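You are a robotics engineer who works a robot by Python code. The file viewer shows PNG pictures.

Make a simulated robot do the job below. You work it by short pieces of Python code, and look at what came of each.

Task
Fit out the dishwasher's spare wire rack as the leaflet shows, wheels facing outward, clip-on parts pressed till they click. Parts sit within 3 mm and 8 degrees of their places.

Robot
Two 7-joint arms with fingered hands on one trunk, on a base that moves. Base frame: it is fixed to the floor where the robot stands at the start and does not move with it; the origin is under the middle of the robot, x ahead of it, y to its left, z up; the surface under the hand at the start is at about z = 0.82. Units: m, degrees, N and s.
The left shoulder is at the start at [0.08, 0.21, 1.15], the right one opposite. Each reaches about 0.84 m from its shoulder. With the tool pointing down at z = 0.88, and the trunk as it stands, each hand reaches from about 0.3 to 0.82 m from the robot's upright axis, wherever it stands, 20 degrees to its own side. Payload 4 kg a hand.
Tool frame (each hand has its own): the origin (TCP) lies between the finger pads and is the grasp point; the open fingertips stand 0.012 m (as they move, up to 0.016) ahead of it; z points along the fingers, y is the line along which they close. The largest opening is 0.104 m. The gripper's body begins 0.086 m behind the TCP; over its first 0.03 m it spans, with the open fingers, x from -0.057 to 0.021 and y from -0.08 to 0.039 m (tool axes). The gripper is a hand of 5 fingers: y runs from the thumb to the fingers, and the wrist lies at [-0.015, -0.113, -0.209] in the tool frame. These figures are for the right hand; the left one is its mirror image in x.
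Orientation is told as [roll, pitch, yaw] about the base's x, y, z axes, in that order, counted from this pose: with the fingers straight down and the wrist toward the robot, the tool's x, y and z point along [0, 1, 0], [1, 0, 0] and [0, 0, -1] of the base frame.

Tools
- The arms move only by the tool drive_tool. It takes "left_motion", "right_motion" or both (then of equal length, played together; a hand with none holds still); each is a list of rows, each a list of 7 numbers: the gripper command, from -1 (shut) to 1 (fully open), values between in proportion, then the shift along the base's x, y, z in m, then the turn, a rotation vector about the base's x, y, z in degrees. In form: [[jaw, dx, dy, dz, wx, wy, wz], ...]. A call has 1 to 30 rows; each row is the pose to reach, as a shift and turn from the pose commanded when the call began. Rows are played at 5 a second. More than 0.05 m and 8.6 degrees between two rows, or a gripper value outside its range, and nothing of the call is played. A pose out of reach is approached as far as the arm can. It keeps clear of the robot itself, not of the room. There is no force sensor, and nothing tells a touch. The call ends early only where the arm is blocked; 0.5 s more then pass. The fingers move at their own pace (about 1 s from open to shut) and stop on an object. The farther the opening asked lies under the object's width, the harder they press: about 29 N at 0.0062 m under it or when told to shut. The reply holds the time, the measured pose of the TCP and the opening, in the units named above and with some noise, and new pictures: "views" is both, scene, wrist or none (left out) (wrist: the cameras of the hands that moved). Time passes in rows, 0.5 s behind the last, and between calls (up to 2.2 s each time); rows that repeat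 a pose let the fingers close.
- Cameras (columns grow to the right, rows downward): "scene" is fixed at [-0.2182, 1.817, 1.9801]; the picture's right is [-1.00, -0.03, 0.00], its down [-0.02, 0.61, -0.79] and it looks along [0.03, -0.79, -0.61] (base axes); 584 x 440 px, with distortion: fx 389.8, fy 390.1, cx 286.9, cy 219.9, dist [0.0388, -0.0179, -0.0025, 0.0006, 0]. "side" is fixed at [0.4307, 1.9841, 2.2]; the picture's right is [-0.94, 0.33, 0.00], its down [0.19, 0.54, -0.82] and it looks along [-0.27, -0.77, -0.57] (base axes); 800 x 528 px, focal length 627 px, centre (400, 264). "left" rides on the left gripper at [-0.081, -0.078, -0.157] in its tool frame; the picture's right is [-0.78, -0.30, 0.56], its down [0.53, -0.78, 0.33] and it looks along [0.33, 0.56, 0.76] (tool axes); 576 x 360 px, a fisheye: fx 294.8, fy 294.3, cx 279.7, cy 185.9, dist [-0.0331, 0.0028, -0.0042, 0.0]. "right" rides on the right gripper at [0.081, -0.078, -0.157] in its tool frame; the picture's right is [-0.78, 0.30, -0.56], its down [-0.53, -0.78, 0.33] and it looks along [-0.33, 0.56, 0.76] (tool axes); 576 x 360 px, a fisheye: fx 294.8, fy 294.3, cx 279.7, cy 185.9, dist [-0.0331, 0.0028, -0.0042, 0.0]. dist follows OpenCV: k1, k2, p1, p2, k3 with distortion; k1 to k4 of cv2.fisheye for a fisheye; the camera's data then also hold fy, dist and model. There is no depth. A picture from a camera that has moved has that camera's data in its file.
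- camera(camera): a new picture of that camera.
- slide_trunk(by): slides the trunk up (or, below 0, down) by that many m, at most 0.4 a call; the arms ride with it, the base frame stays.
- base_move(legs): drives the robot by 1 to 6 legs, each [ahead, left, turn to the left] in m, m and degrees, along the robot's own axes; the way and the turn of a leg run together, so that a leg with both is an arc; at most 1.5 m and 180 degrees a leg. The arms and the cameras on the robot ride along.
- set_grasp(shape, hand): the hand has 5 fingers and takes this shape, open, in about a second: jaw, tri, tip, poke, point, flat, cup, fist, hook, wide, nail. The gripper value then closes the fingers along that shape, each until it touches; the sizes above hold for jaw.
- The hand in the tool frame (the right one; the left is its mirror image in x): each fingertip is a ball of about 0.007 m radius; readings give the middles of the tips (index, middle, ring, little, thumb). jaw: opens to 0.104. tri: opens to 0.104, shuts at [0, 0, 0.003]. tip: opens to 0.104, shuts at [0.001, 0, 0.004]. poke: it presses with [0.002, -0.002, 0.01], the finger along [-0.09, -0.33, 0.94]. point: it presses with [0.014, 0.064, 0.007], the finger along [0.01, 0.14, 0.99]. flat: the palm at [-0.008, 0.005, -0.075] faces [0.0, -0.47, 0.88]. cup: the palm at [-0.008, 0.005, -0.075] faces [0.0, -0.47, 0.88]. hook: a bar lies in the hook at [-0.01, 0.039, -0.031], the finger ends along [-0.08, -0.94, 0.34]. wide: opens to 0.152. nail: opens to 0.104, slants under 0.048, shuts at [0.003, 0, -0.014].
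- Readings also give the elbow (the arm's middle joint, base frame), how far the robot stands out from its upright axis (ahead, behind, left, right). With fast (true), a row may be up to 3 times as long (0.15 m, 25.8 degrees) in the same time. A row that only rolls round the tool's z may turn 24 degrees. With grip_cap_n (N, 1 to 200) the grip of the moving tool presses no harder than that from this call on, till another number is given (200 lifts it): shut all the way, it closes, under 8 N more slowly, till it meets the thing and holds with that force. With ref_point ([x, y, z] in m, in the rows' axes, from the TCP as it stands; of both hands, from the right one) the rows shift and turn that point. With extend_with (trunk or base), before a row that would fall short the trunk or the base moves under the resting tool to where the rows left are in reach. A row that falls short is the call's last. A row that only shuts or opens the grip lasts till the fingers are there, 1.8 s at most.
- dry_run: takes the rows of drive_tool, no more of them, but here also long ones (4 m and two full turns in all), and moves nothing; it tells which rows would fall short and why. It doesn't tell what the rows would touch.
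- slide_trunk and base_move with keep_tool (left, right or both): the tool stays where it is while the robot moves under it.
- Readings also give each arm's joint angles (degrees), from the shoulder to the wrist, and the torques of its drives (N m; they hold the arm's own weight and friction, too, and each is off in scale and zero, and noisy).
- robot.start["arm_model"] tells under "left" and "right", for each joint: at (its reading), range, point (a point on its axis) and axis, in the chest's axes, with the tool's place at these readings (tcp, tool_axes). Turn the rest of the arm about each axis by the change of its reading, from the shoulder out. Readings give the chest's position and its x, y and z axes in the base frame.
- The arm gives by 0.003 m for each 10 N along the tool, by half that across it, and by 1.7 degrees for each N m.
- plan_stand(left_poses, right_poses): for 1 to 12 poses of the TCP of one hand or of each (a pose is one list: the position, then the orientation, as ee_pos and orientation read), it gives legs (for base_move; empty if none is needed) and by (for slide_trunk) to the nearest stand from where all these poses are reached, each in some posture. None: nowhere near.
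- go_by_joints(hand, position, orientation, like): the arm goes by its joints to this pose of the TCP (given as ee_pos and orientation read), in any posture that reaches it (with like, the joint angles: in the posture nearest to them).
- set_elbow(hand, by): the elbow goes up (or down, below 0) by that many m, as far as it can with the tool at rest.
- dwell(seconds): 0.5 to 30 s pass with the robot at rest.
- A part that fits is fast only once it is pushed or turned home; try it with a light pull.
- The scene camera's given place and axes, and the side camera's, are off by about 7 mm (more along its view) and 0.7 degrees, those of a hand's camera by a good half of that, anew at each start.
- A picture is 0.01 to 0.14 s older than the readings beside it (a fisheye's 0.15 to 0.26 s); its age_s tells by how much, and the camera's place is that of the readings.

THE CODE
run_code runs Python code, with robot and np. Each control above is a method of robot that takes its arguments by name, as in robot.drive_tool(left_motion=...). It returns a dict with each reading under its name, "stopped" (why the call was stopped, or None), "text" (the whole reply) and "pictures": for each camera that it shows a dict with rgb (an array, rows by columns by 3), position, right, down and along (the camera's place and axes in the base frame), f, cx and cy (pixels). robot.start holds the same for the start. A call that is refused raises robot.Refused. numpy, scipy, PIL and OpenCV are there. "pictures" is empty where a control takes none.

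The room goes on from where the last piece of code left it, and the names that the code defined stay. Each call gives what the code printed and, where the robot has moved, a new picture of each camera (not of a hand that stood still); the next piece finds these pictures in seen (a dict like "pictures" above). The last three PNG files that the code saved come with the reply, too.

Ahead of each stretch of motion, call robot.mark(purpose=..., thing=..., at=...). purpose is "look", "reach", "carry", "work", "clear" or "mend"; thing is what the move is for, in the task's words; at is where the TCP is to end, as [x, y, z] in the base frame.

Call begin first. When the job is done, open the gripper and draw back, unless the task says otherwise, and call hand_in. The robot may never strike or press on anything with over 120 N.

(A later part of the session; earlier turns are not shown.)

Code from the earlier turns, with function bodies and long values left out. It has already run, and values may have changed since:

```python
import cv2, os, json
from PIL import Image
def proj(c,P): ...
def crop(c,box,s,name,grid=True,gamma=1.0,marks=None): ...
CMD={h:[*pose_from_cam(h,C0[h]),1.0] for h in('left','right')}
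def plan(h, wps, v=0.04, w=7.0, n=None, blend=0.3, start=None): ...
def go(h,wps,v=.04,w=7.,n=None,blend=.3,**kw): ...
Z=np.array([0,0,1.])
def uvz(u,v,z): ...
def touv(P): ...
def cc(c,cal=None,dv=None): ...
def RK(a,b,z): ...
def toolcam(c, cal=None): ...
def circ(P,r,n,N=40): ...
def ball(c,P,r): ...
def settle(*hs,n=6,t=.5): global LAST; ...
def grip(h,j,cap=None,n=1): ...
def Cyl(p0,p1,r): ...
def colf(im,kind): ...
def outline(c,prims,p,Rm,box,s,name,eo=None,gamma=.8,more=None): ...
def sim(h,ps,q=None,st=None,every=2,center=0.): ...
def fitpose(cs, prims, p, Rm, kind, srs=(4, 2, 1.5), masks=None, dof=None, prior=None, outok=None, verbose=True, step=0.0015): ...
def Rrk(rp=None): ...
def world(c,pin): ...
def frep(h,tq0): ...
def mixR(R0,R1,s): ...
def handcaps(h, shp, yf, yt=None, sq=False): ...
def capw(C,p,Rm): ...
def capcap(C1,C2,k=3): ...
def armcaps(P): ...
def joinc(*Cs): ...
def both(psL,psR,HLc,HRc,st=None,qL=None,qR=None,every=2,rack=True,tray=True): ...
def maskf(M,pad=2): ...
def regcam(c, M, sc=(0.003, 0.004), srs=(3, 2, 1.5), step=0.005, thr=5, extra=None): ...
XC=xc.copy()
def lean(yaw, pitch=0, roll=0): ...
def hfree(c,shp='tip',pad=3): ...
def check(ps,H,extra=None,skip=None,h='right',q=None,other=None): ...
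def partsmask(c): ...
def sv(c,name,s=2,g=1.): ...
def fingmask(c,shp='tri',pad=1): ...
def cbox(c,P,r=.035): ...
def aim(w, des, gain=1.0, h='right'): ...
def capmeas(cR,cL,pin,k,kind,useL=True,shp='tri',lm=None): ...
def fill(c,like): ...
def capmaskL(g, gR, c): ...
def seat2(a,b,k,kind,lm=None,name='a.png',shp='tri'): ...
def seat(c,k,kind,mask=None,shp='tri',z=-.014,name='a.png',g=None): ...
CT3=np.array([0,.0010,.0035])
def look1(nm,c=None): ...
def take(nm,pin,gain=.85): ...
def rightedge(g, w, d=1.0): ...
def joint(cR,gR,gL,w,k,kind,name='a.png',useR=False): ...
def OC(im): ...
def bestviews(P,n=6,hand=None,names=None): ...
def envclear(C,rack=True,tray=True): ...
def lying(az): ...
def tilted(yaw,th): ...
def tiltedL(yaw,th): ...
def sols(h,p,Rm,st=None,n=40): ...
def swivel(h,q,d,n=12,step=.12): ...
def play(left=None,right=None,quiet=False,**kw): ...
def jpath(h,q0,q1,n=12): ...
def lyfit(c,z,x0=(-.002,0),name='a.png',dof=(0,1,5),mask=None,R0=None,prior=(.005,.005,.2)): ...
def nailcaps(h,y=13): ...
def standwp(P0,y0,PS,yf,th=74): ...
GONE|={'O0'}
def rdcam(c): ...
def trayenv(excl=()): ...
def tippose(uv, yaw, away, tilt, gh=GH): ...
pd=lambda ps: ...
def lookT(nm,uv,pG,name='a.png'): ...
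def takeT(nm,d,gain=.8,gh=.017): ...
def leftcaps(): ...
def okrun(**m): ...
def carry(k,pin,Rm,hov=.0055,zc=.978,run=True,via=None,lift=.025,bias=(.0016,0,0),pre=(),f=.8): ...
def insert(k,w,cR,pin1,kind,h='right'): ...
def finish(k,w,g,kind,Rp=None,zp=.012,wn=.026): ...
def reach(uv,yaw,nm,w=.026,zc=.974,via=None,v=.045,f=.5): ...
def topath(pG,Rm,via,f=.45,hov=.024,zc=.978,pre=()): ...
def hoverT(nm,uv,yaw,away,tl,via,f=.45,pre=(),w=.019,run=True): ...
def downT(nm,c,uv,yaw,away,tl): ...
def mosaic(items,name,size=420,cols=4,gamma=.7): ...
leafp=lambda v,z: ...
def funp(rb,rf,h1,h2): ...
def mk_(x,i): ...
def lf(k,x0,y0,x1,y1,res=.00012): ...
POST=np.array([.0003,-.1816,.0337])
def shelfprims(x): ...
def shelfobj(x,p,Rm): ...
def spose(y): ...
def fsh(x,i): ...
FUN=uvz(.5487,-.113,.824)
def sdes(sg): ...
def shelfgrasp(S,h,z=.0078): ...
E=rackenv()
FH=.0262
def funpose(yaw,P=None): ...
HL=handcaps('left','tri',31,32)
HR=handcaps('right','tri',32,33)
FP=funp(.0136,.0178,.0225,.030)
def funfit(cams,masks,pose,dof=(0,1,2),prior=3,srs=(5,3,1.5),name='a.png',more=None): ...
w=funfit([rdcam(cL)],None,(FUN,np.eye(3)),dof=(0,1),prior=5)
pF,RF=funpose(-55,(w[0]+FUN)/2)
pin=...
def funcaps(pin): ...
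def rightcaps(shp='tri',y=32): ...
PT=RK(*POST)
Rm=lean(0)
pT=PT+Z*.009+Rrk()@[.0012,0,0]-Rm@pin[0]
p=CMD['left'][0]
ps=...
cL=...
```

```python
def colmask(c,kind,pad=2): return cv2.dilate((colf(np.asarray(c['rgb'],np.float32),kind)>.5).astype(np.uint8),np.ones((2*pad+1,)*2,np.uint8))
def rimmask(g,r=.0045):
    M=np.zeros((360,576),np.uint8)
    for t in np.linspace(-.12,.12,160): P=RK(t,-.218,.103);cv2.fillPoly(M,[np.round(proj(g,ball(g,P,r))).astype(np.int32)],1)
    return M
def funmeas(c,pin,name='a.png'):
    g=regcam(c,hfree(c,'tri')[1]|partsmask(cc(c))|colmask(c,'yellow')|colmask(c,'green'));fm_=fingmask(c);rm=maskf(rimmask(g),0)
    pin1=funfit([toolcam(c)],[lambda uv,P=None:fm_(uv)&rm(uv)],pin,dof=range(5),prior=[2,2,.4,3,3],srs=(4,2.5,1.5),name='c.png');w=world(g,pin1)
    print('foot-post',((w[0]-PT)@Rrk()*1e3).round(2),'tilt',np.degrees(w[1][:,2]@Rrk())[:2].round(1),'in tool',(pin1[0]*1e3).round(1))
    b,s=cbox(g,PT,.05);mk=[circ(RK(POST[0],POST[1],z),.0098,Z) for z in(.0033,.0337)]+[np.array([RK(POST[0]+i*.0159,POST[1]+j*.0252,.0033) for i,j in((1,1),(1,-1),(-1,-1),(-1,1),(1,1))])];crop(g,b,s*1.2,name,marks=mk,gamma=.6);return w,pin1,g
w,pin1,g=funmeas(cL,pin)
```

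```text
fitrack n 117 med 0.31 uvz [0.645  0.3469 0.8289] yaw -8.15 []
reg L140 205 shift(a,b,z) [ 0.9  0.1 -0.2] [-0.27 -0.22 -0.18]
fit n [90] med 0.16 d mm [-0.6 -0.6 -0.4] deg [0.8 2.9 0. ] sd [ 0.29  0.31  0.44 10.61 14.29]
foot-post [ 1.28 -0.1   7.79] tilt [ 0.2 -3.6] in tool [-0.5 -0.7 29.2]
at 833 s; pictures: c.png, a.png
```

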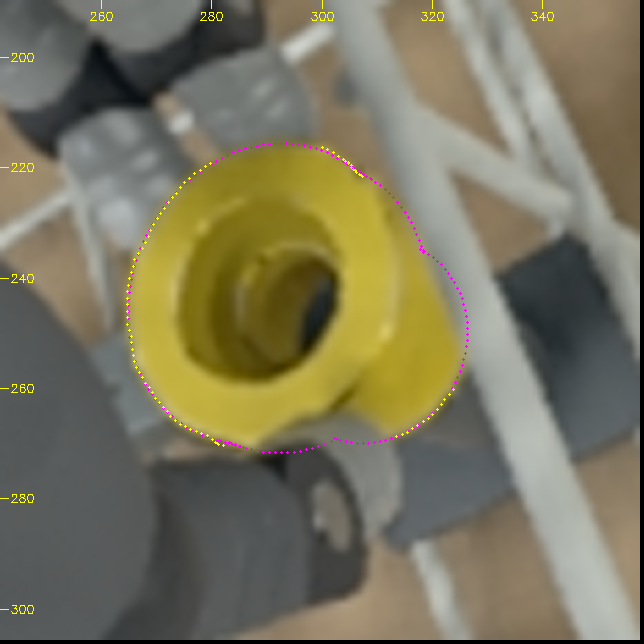

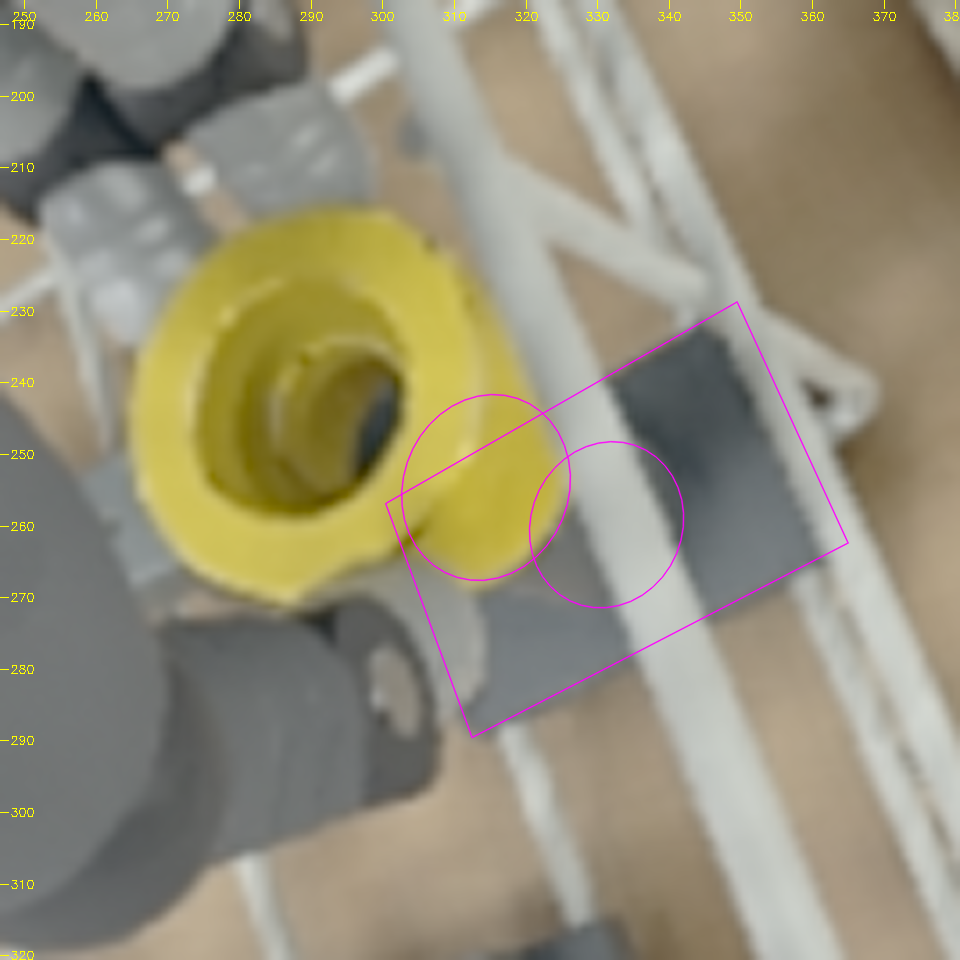

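```python
tq0=cL['tq'];p1,R1=aim(w,PT+Z*.002,.85,'left');go('left',[(p1,R1,None)],n=3,quiet=True);cL=settle('left');w,pin1,g=funmeas(cL,pin1)
```

```text
shot L141
  left act-cmd [-0.4  0.  -1.9] [0.03 0.03 0.15] read-cmd [-0.1 -0.4 -2. ] w 0.0297 tips [[-8.3, 22.1, 3.6], [9.3, 19.8, 2.9], [0.5, -22.7, 3.0]]
fitrack n 151 med 0.23 uvz [0.6447 0.347  0.8286] yaw -8.16 []
reg L141 230 shift(a,b,z) [ 1.3 -0.   0.1] [-0.23 -0.19 -0.13]
fit n [97] med 0.13 d mm [ 0.1 -0.2 -0.4] deg [ 0.1 -0.8  0. ] sd [ 0.3   0.4   0.48 13.86  9.75]
foot-post [-0.38  0.5   2.29] tilt [0.3 0.4] in tool [-0.8 -1.  28.8]
at 835 s; pictures: scene, left, side, c.png, a.png
```

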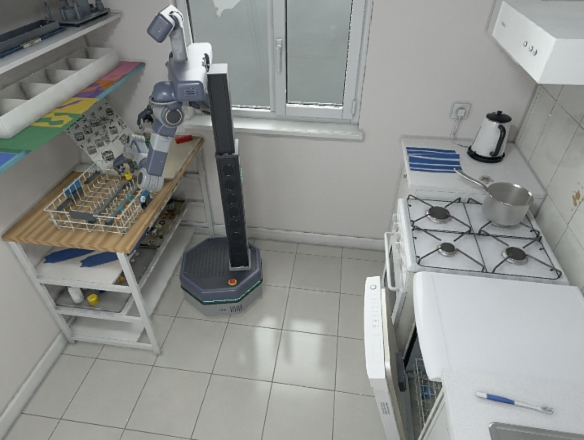

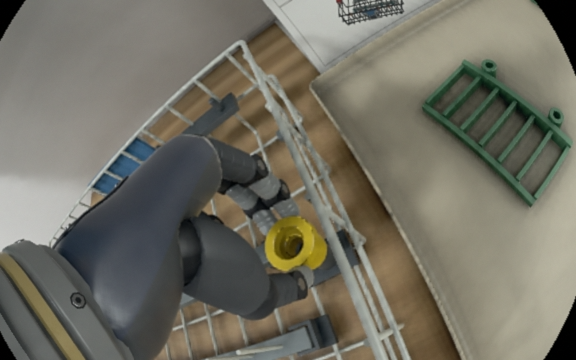

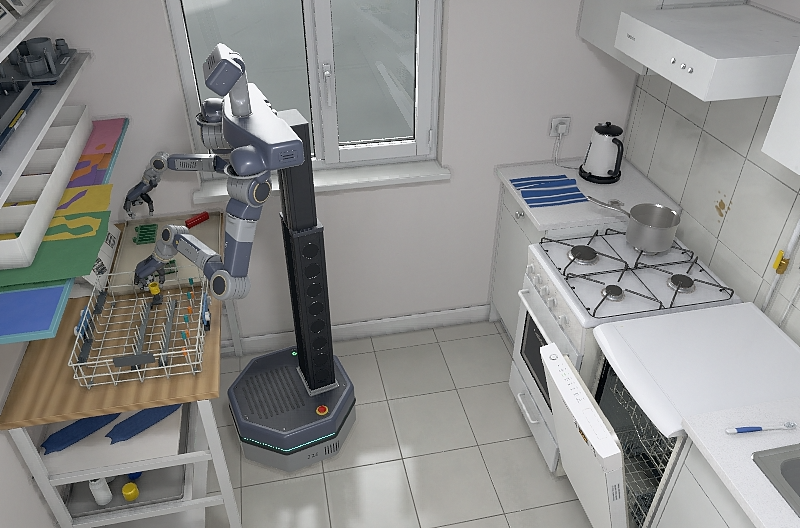

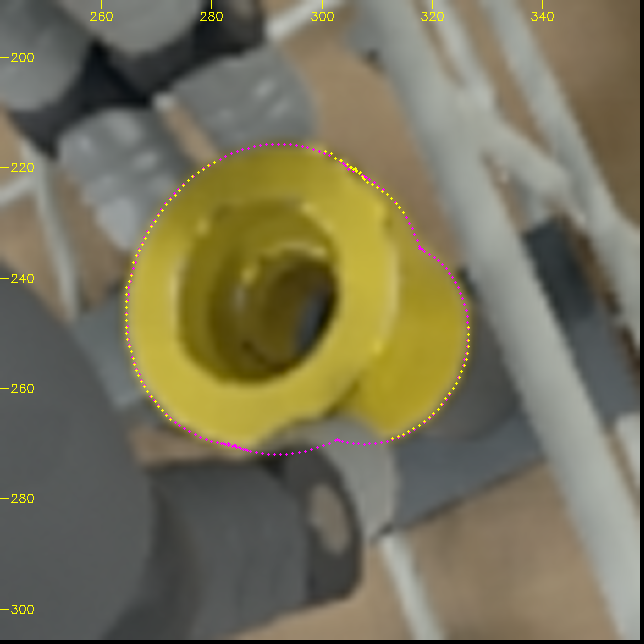

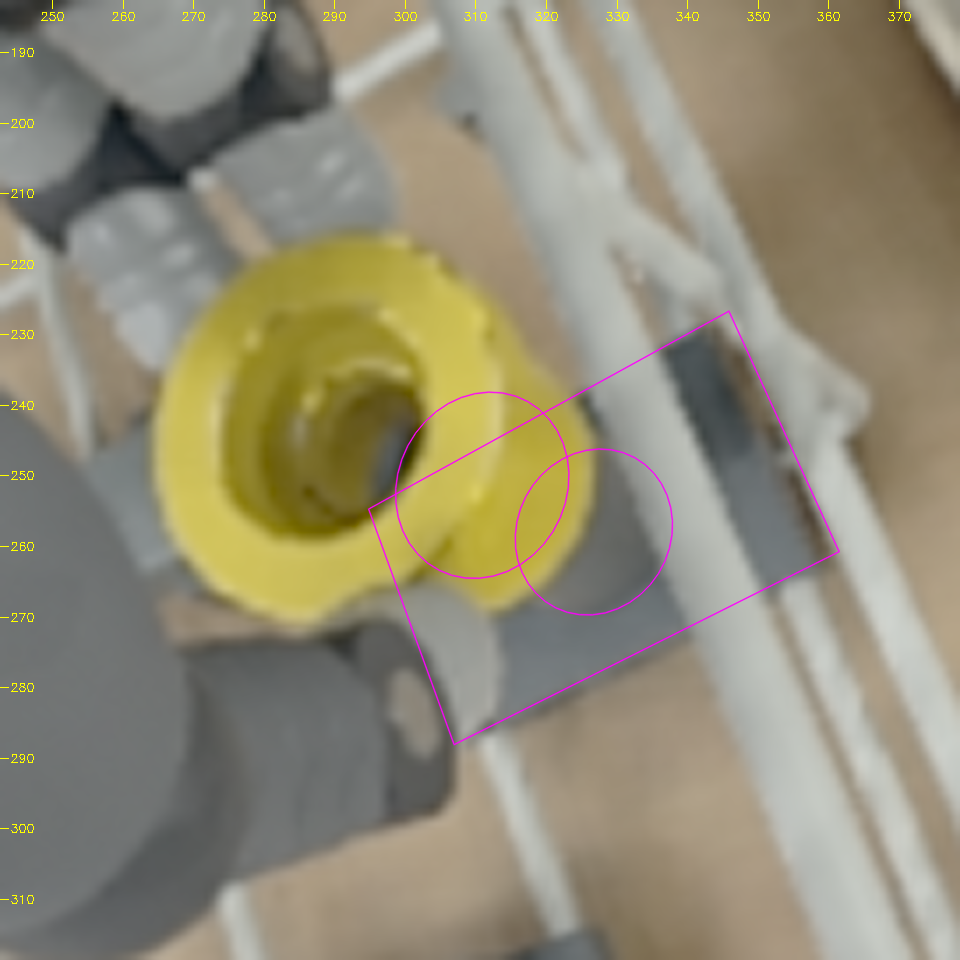

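```python
tq0=cL['tq'];p1=CMD['left'][0]+Rrk()@[.0001,-.0005,0];go('left',[(p1-Z*.001,None,None),(p1-Z*.0075,None,None)],n=4,quiet=True);F=frep('left',tq0);cL=settle('left');w,pin2,g=funmeas(cL,pin1)
```

```text
F(a,b,z) [-0.7  0.2  1.1] err [0.4 0.9 0.1] w 0.0297
shot L142
  left act-cmd [-0.6  1.  -1. ] [0.   0.   0.22] read-cmd [0.5 0.8 0.1] w 0.0297 tips [[-8.3, 22.1, 3.6], [9.3, 19.8, 2.9], [0.5, -22.7, 3.0]]
fitrack n 146 med 0.21 uvz [0.6447 0.3472 0.8288] yaw -8.08 []
reg L142 245 shift(a,b,z) [ 1.3 -0.3 -0.3] [-0.22 -0.22 -0.19]
fit n [88] med 0.15 d mm [-0.2 -0.2 -0.2] deg [-0.3  0.7  0. ] sd [ 0.26  0.32  0.39 11.56 14.72]
foot-post [-0.62  0.77 -4.58] tilt [ 0.  -0.3] in tool [-0.7 -1.1 28.6]
at 836 s; pictures: scene, left, side, c.png, a.png
```

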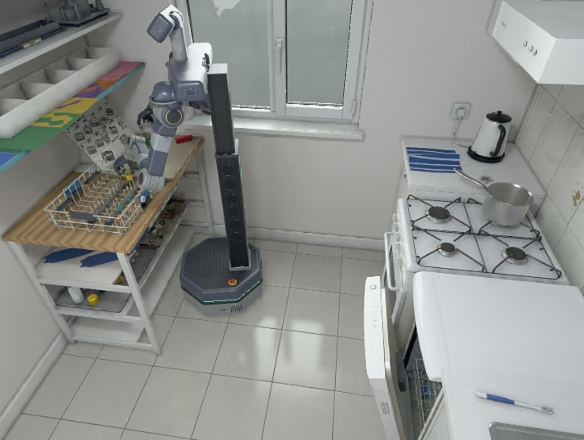

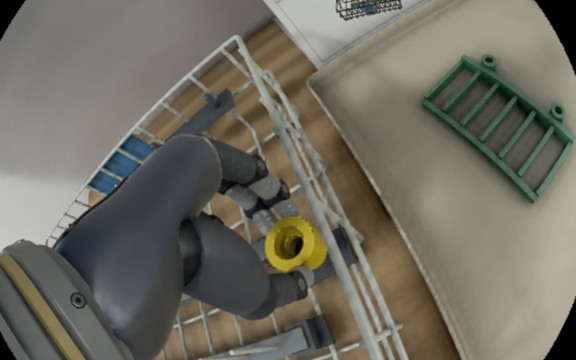

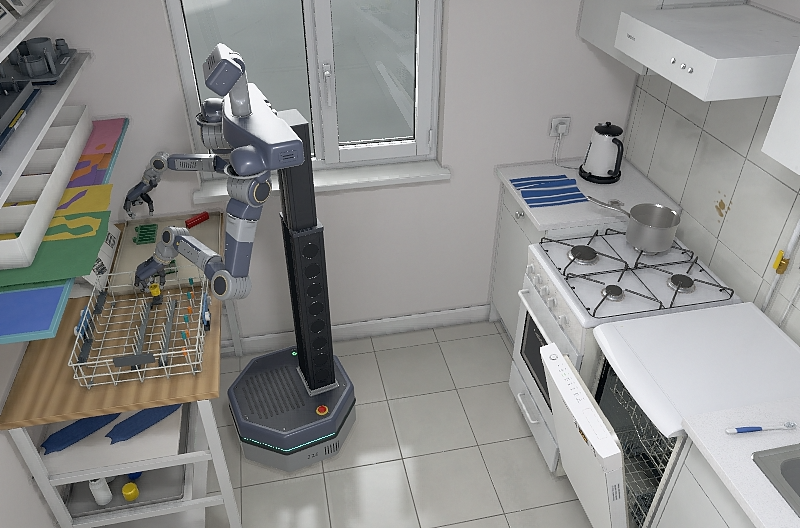

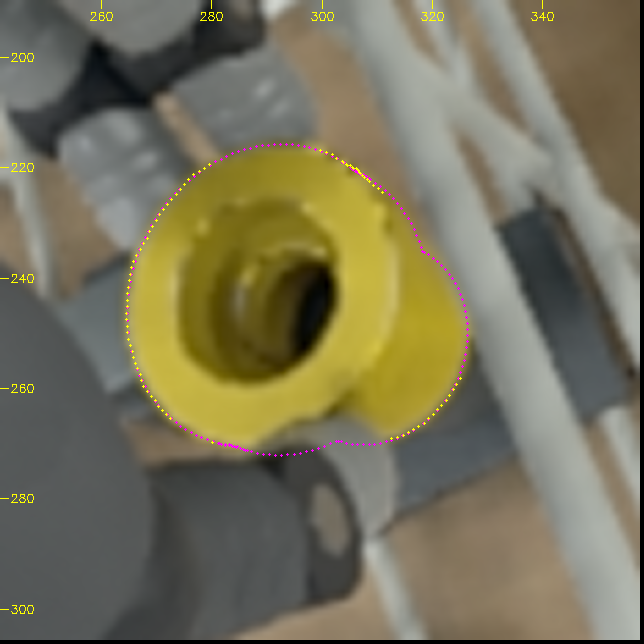

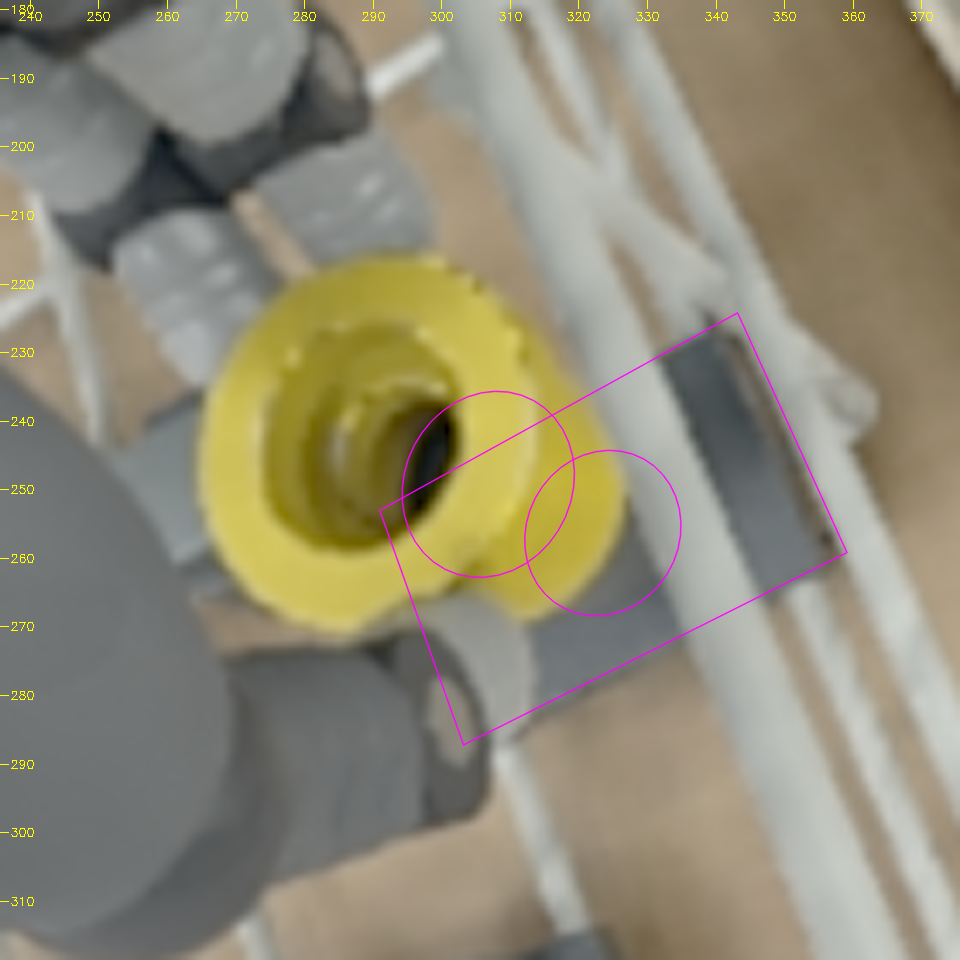

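```python
robot.mark(purpose='work',thing='yellow funnel',at=(CMD['left'][0]-Z*.011).tolist())
p1=CMD['left'][0]+Rrk()@[.0002,-.0006,0];go('left',[(p1-Z*.0105,None,None)],n=5,quiet=True,grip_cap_n=16);F=frep('left',tq0);cL=settle('left');w,pin2,g=funmeas(cL,pin1)
```

```text
F(a,b,z) [-0.3  0.5  3.2] err [-1.2  1.2 -0.8] w 0.0273
shot L143
  left act-cmd [-0.1  0.8  0.1] [ 0.   -0.03  0.17] read-cmd [-1.   1.4 -0.9] w 0.0273 tips [[-8.8, 20.9, 4.4], [8.2, 20.7, 4.1], [-0.7, -22.0, 2.6]]
fitrack n 138 med 0.19 uvz [0.6456 0.3464 0.8294] yaw -8.18 []
reg L143 230 shift(a,b,z) [ 0.4  0.6 -1. ] [-0.23 -0.31 -0.17]
fit n [53] med 0.14 d mm [-0.1 -0.2 -0. ] deg [-0.8 -0.2  0. ] sd [ 0.33  0.35  0.39 14.4  31.78]
foot-post [ -0.44   0.66 -14.85] tilt [-0.7  0.6] in tool [-0.9 -0.8 28.8]
at 838 s; pictures: scene, left, side, c.png, a.png
```

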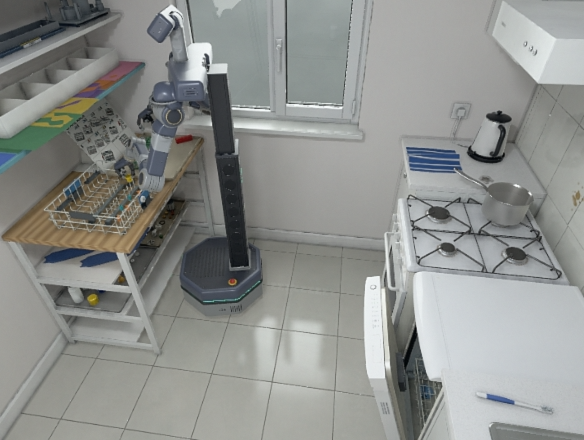

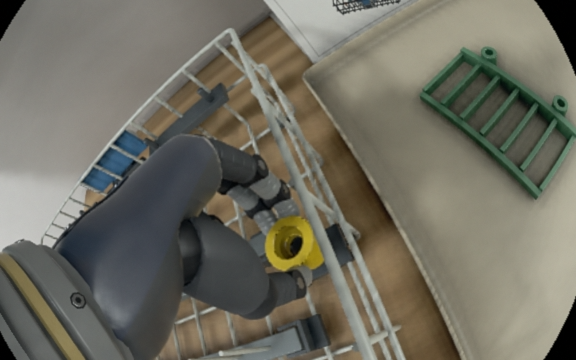

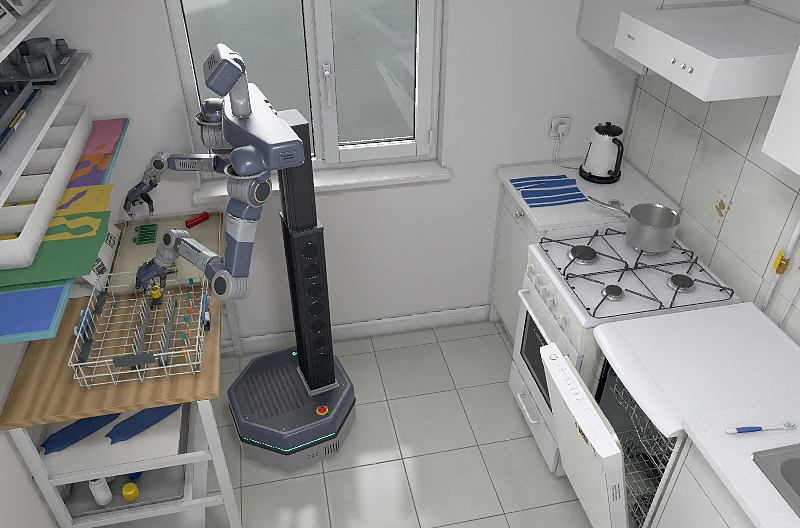

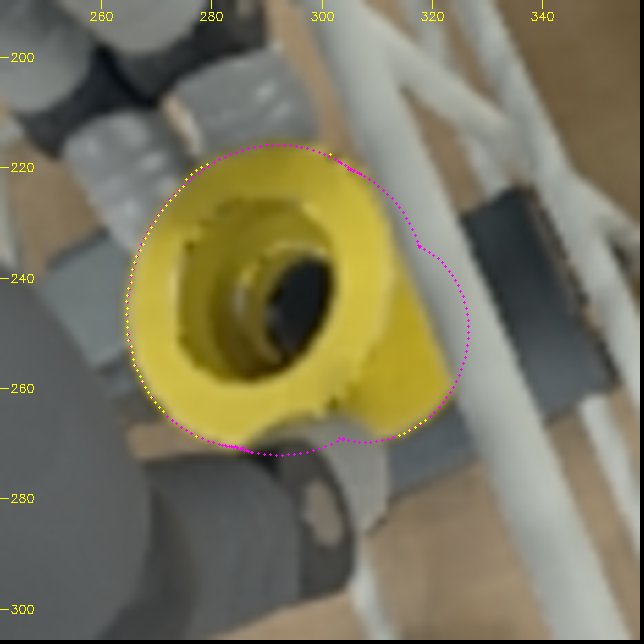

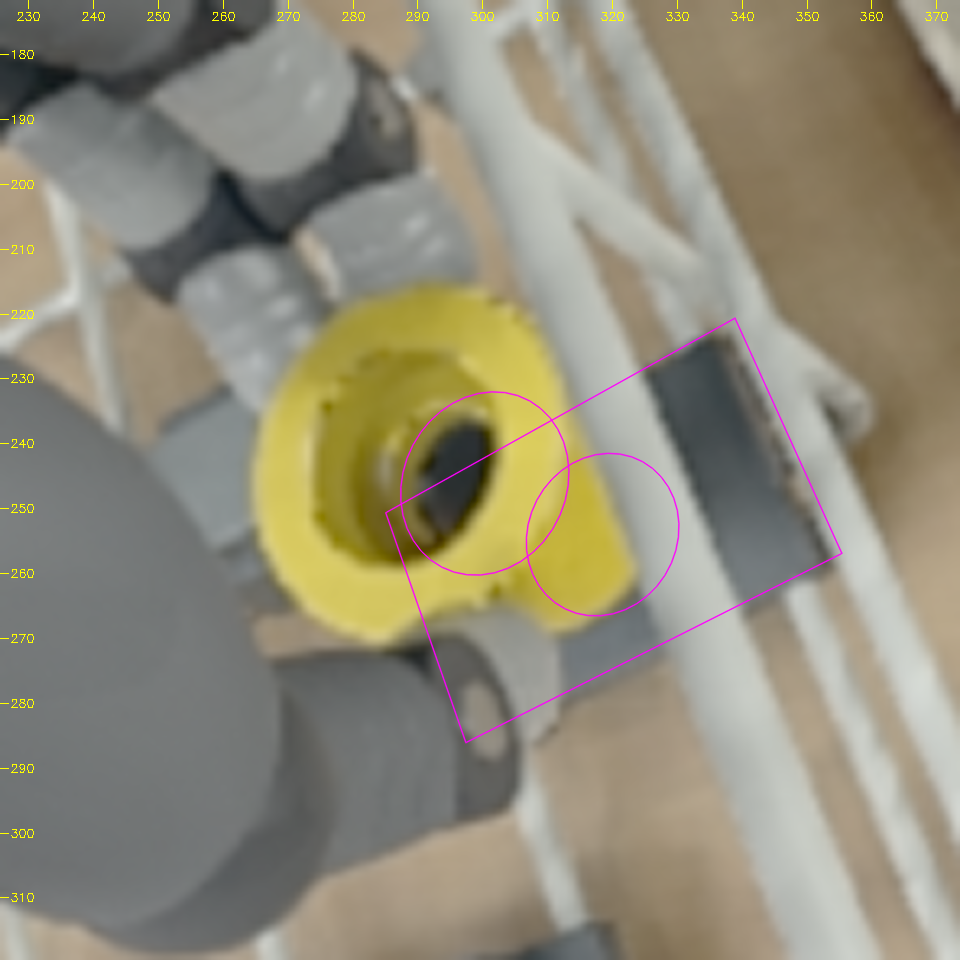

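```python
pS=CMD['left'][0].copy();go('left',[(pS-Z*.0065,None,None)],n=4,quiet=True,grip_cap_n=22);F=frep('left',tq0);cL=settle('left');w,pin3,g=funmeas(cL,pin2)
```

```text
F(a,b,z) [-1.5  0.9 12.6] err [0.  0.6 3.9] w 0.0263
shot L144
  left act-cmd [-0.1  0.9  4.2] [-0.2  -0.28  0.08] read-cmd [0.2 0.5 3.9] w 0.0261 tips [[-10.0, 20.9, 2.3], [9.1, 19.0, 3.3], [-1.2, -22.4, 3.7]]
fitrack n 139 med 0.20 uvz [0.6455 0.3472 0.8286] yaw -8.08 []
reg L144 226 shift(a,b,z) [ 0.4 -0.2 -0.5] [-0.15 -0.37 -0.25]
fit n [56] med 0.13 d mm [0.4 0.8 0. ] deg [ 1.5 -1.1  0. ] sd [ 0.35  0.34  0.38 14.8  30.06]
foot-post [ -0.17  -0.08 -16.84] tilt [0.5 1.7] in tool [-1.  -0.7 28.8]
at 839 s; pictures: scene, side, c.png, a.png
```

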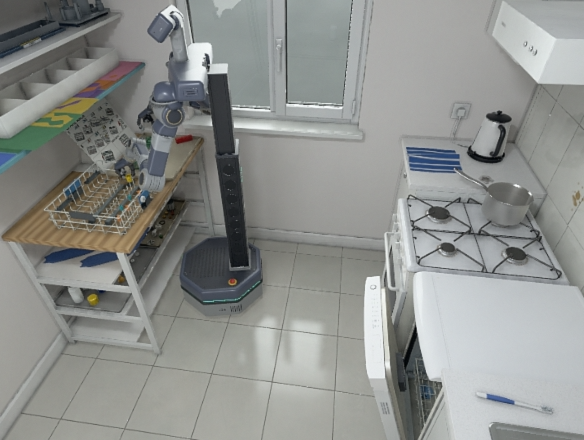

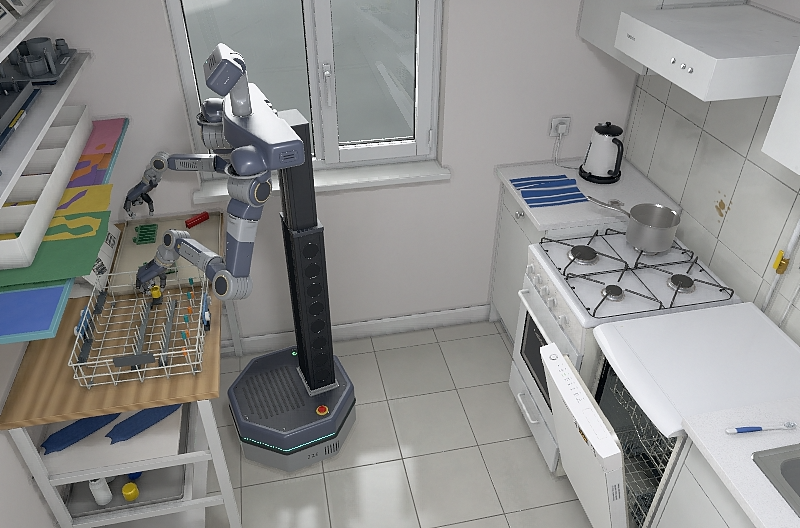

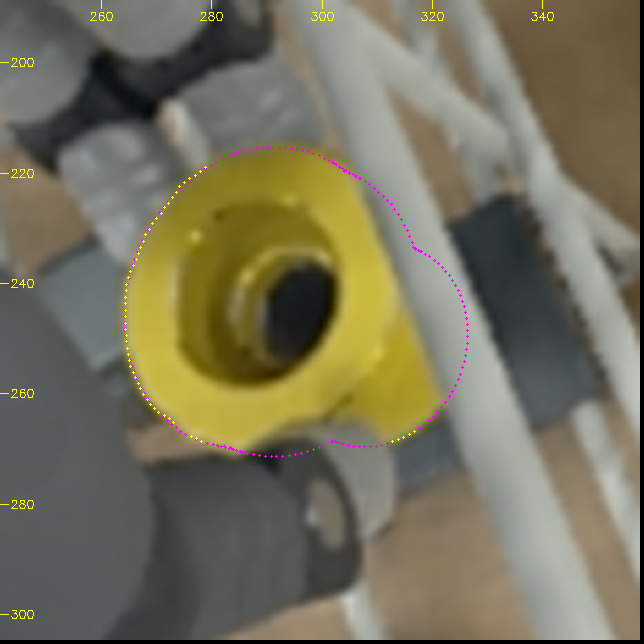

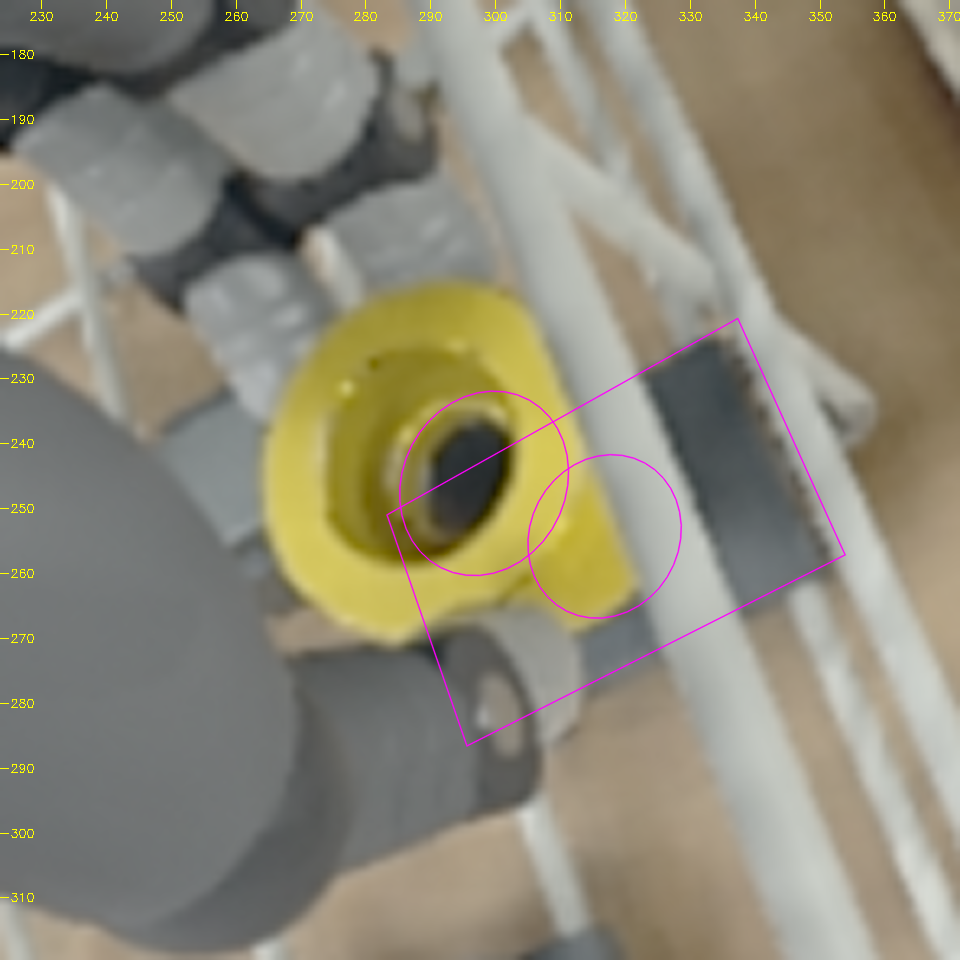

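```python
go('left',[(CMD['left'][0]+Z*.0085,None,None)],n=4,quiet=True);F=frep('left',tq0);cL=settle('left');w,pin4,g=funmeas(cL,pin3)
```

```text
F(a,b,z) [-0.1 -0.2 -1.7] err [-1.1  0.6 -2.1] w 0.0251
shot L145
  left act-cmd [-0.   1.2 -3.3] [0.02 0.12 0.16] read-cmd [-1.   0.7 -2. ] w 0.0251 tips [[-8.8, 21.2, 3.8], [9.0, 18.4, 3.9], [-1.2, -22.4, 3.7]]
fitrack n 140 med 0.22 uvz [0.6454 0.3475 0.8276] yaw -8.07 []
reg L145 232 shift(a,b,z) [ 0.3 -0.4  0.8] [-0.18 -0.32 -0.27]
fit n [55] med 0.10 d mm [0.2 0.  2.1] deg [-0.6  0.2  0. ] sd [ 0.88  0.82  1.2  21.17 30.99]
foot-post [ -0.24   0.26 -16.65] tilt [0.4 1.4] in tool [-0.6 -0.4 30.9]
at 841 s; pictures: scene, side, c.png, a.png
```

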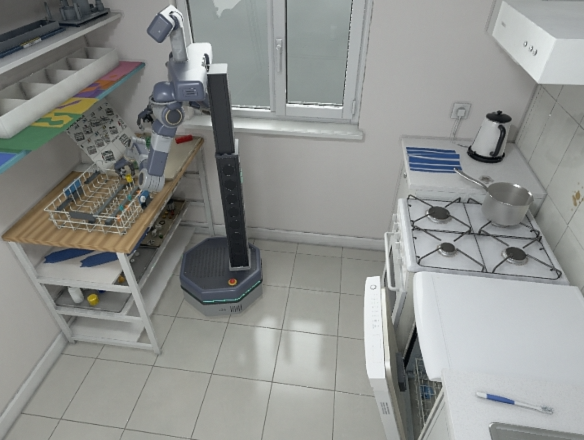

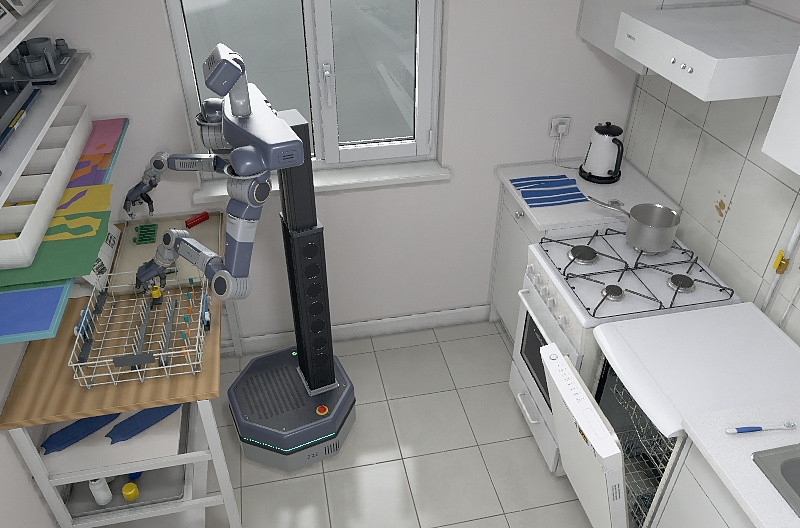

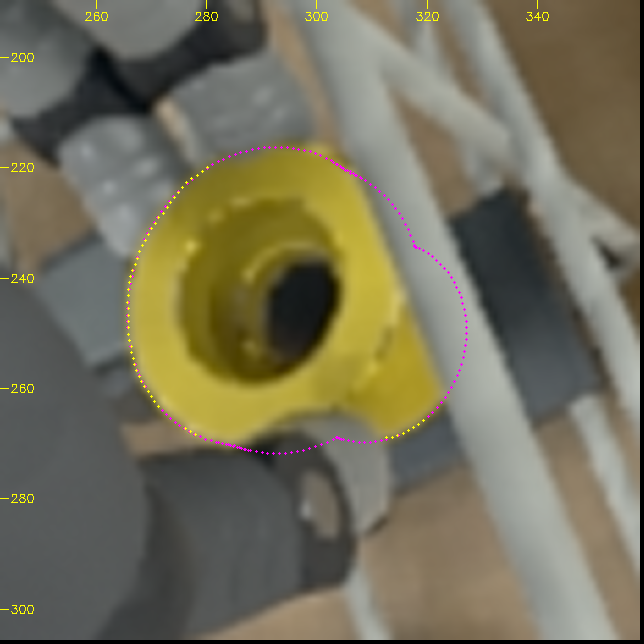

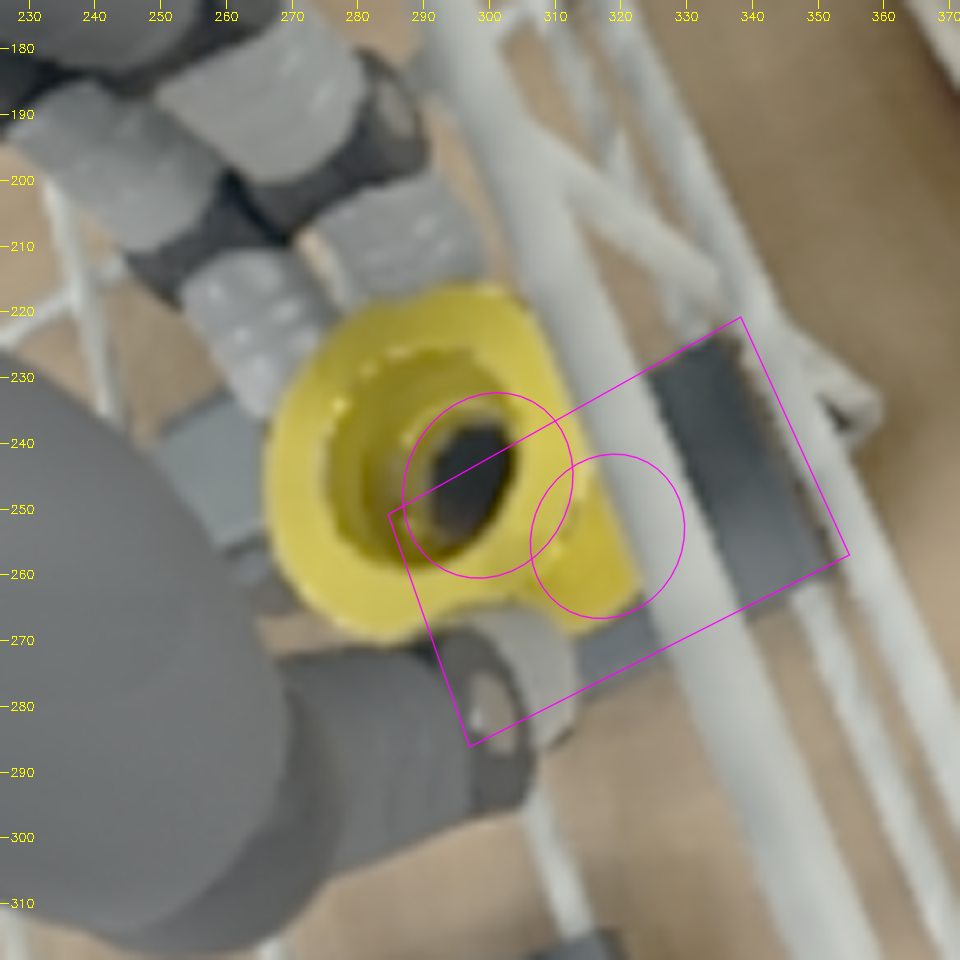

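```python
go('left',[(CMD['left'][0]+Z*.003,None,None)],n=2,quiet=True);F=frep('left',tq0);cL=settle('left');w,pin5,g=funmeas(cL,pin4)
```

```text
F(a,b,z) [ 0.5 -0.2 -0.5] err [0.4 1.7 0.2] w 0.0248
shot L146
  left act-cmd [ 0.8  2.1 -1.7] [ 0.   -0.04  0.09] read-cmd [ 0.9  2.2 -0.7] w 0.0248 tips [[-8.8, 21.2, 3.8], [9.0, 18.4, 3.9], [-1.2, -22.4, 3.7]]
fitrack n 145 med 0.20 uvz [0.6463 0.347  0.8283] yaw -8.22 []
reg L146 246 shift(a,b,z) [ 0.  -0.1  0.2] [-0.25 -0.23 -0.08]
fit n [72] med 0.14 d mm [-2.  -1.3 -2.4] deg [-0.8  1.2  0. ] sd [ 0.43  0.52  0.7  16.26 16.97]
foot-post [ -0.79   0.23 -10.  ] tilt [-0.5  0.2] in tool [-2.1 -1.4 28.5]
at 842 s; pictures: scene, left, side, c.png, a.png
```

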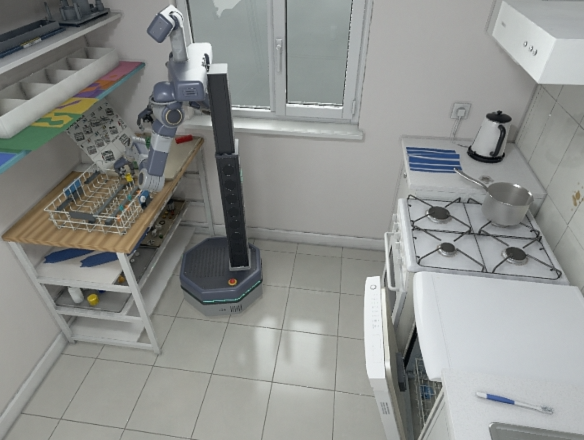

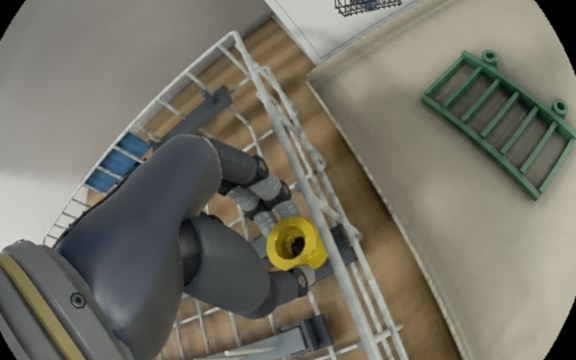

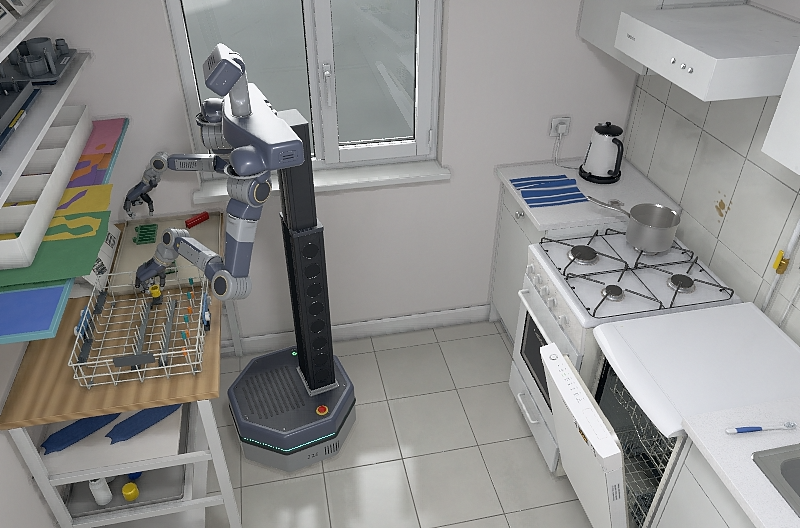

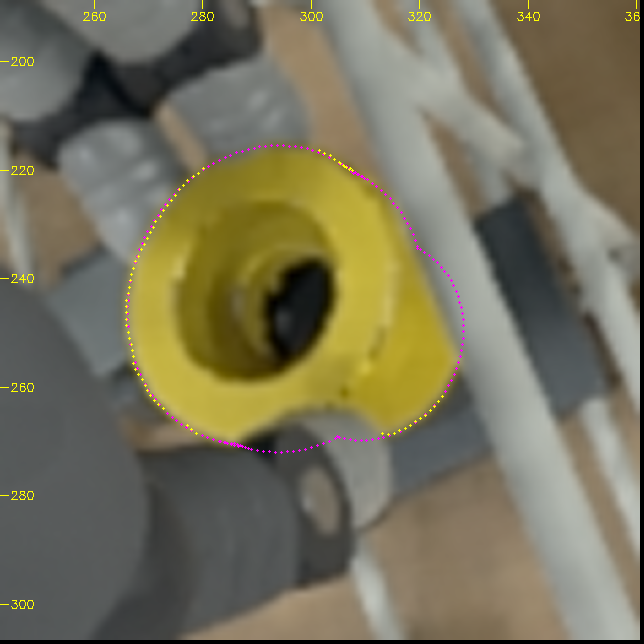

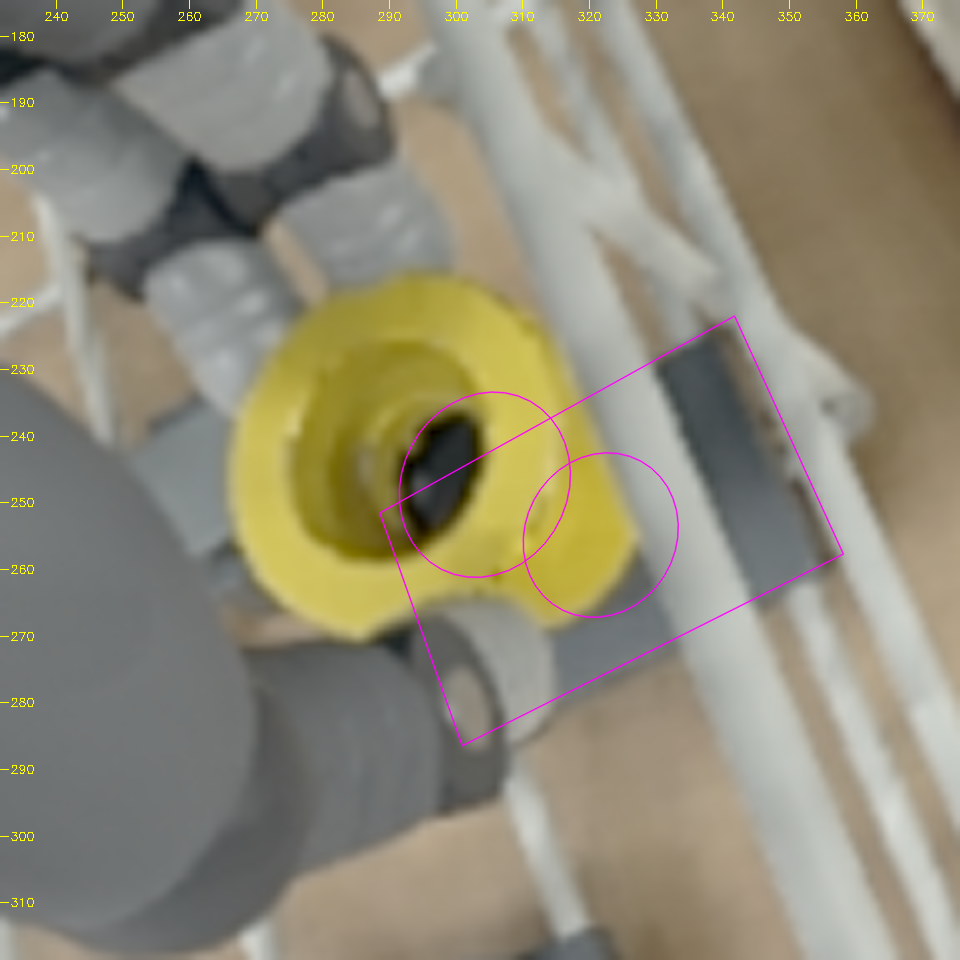

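```python
robot.mark(purpose='work',thing='yellow funnel',at=(CMD['left'][0]+Z*.015).tolist())
go('left',[(CMD['left'][0]+Z*.015+Rrk()@[.0002,-.0005,0],None,None)],n=4,quiet=True,grip_cap_n=12);cL=settle('left');w,pin1,g=funmeas(cL,pin5)
```

```text
shot L147
  left act-cmd [ 0.2  0.9 -2.1] [0.06 0.03 0.17] read-cmd [ 0.5 -0.2 -1.9] w 0.0269 tips [[-8.2, 20.7, 3.8], [7.4, 19.1, 3.9], [0.2, -22.6, 3.3]]
fitrack n 141 med 0.23 uvz [0.6453 0.347  0.828 ] yaw -8.13 []
reg L147 232 shift(a,b,z) [ 0.8 -0.   0.4] [-0.24 -0.29 -0.16]
fit n [100] med 0.13 d mm [0.8 0.1 0.3] deg [ 0.7 -1.   0. ] sd [ 0.19  0.27  0.32 10.49 10.28]
foot-post [-0.43 -1.15  4.44] tilt [0.3 1.2] in tool [-1.8 -1.6 28.8]
at 844 s; pictures: scene, left, side, c.png, a.png
```

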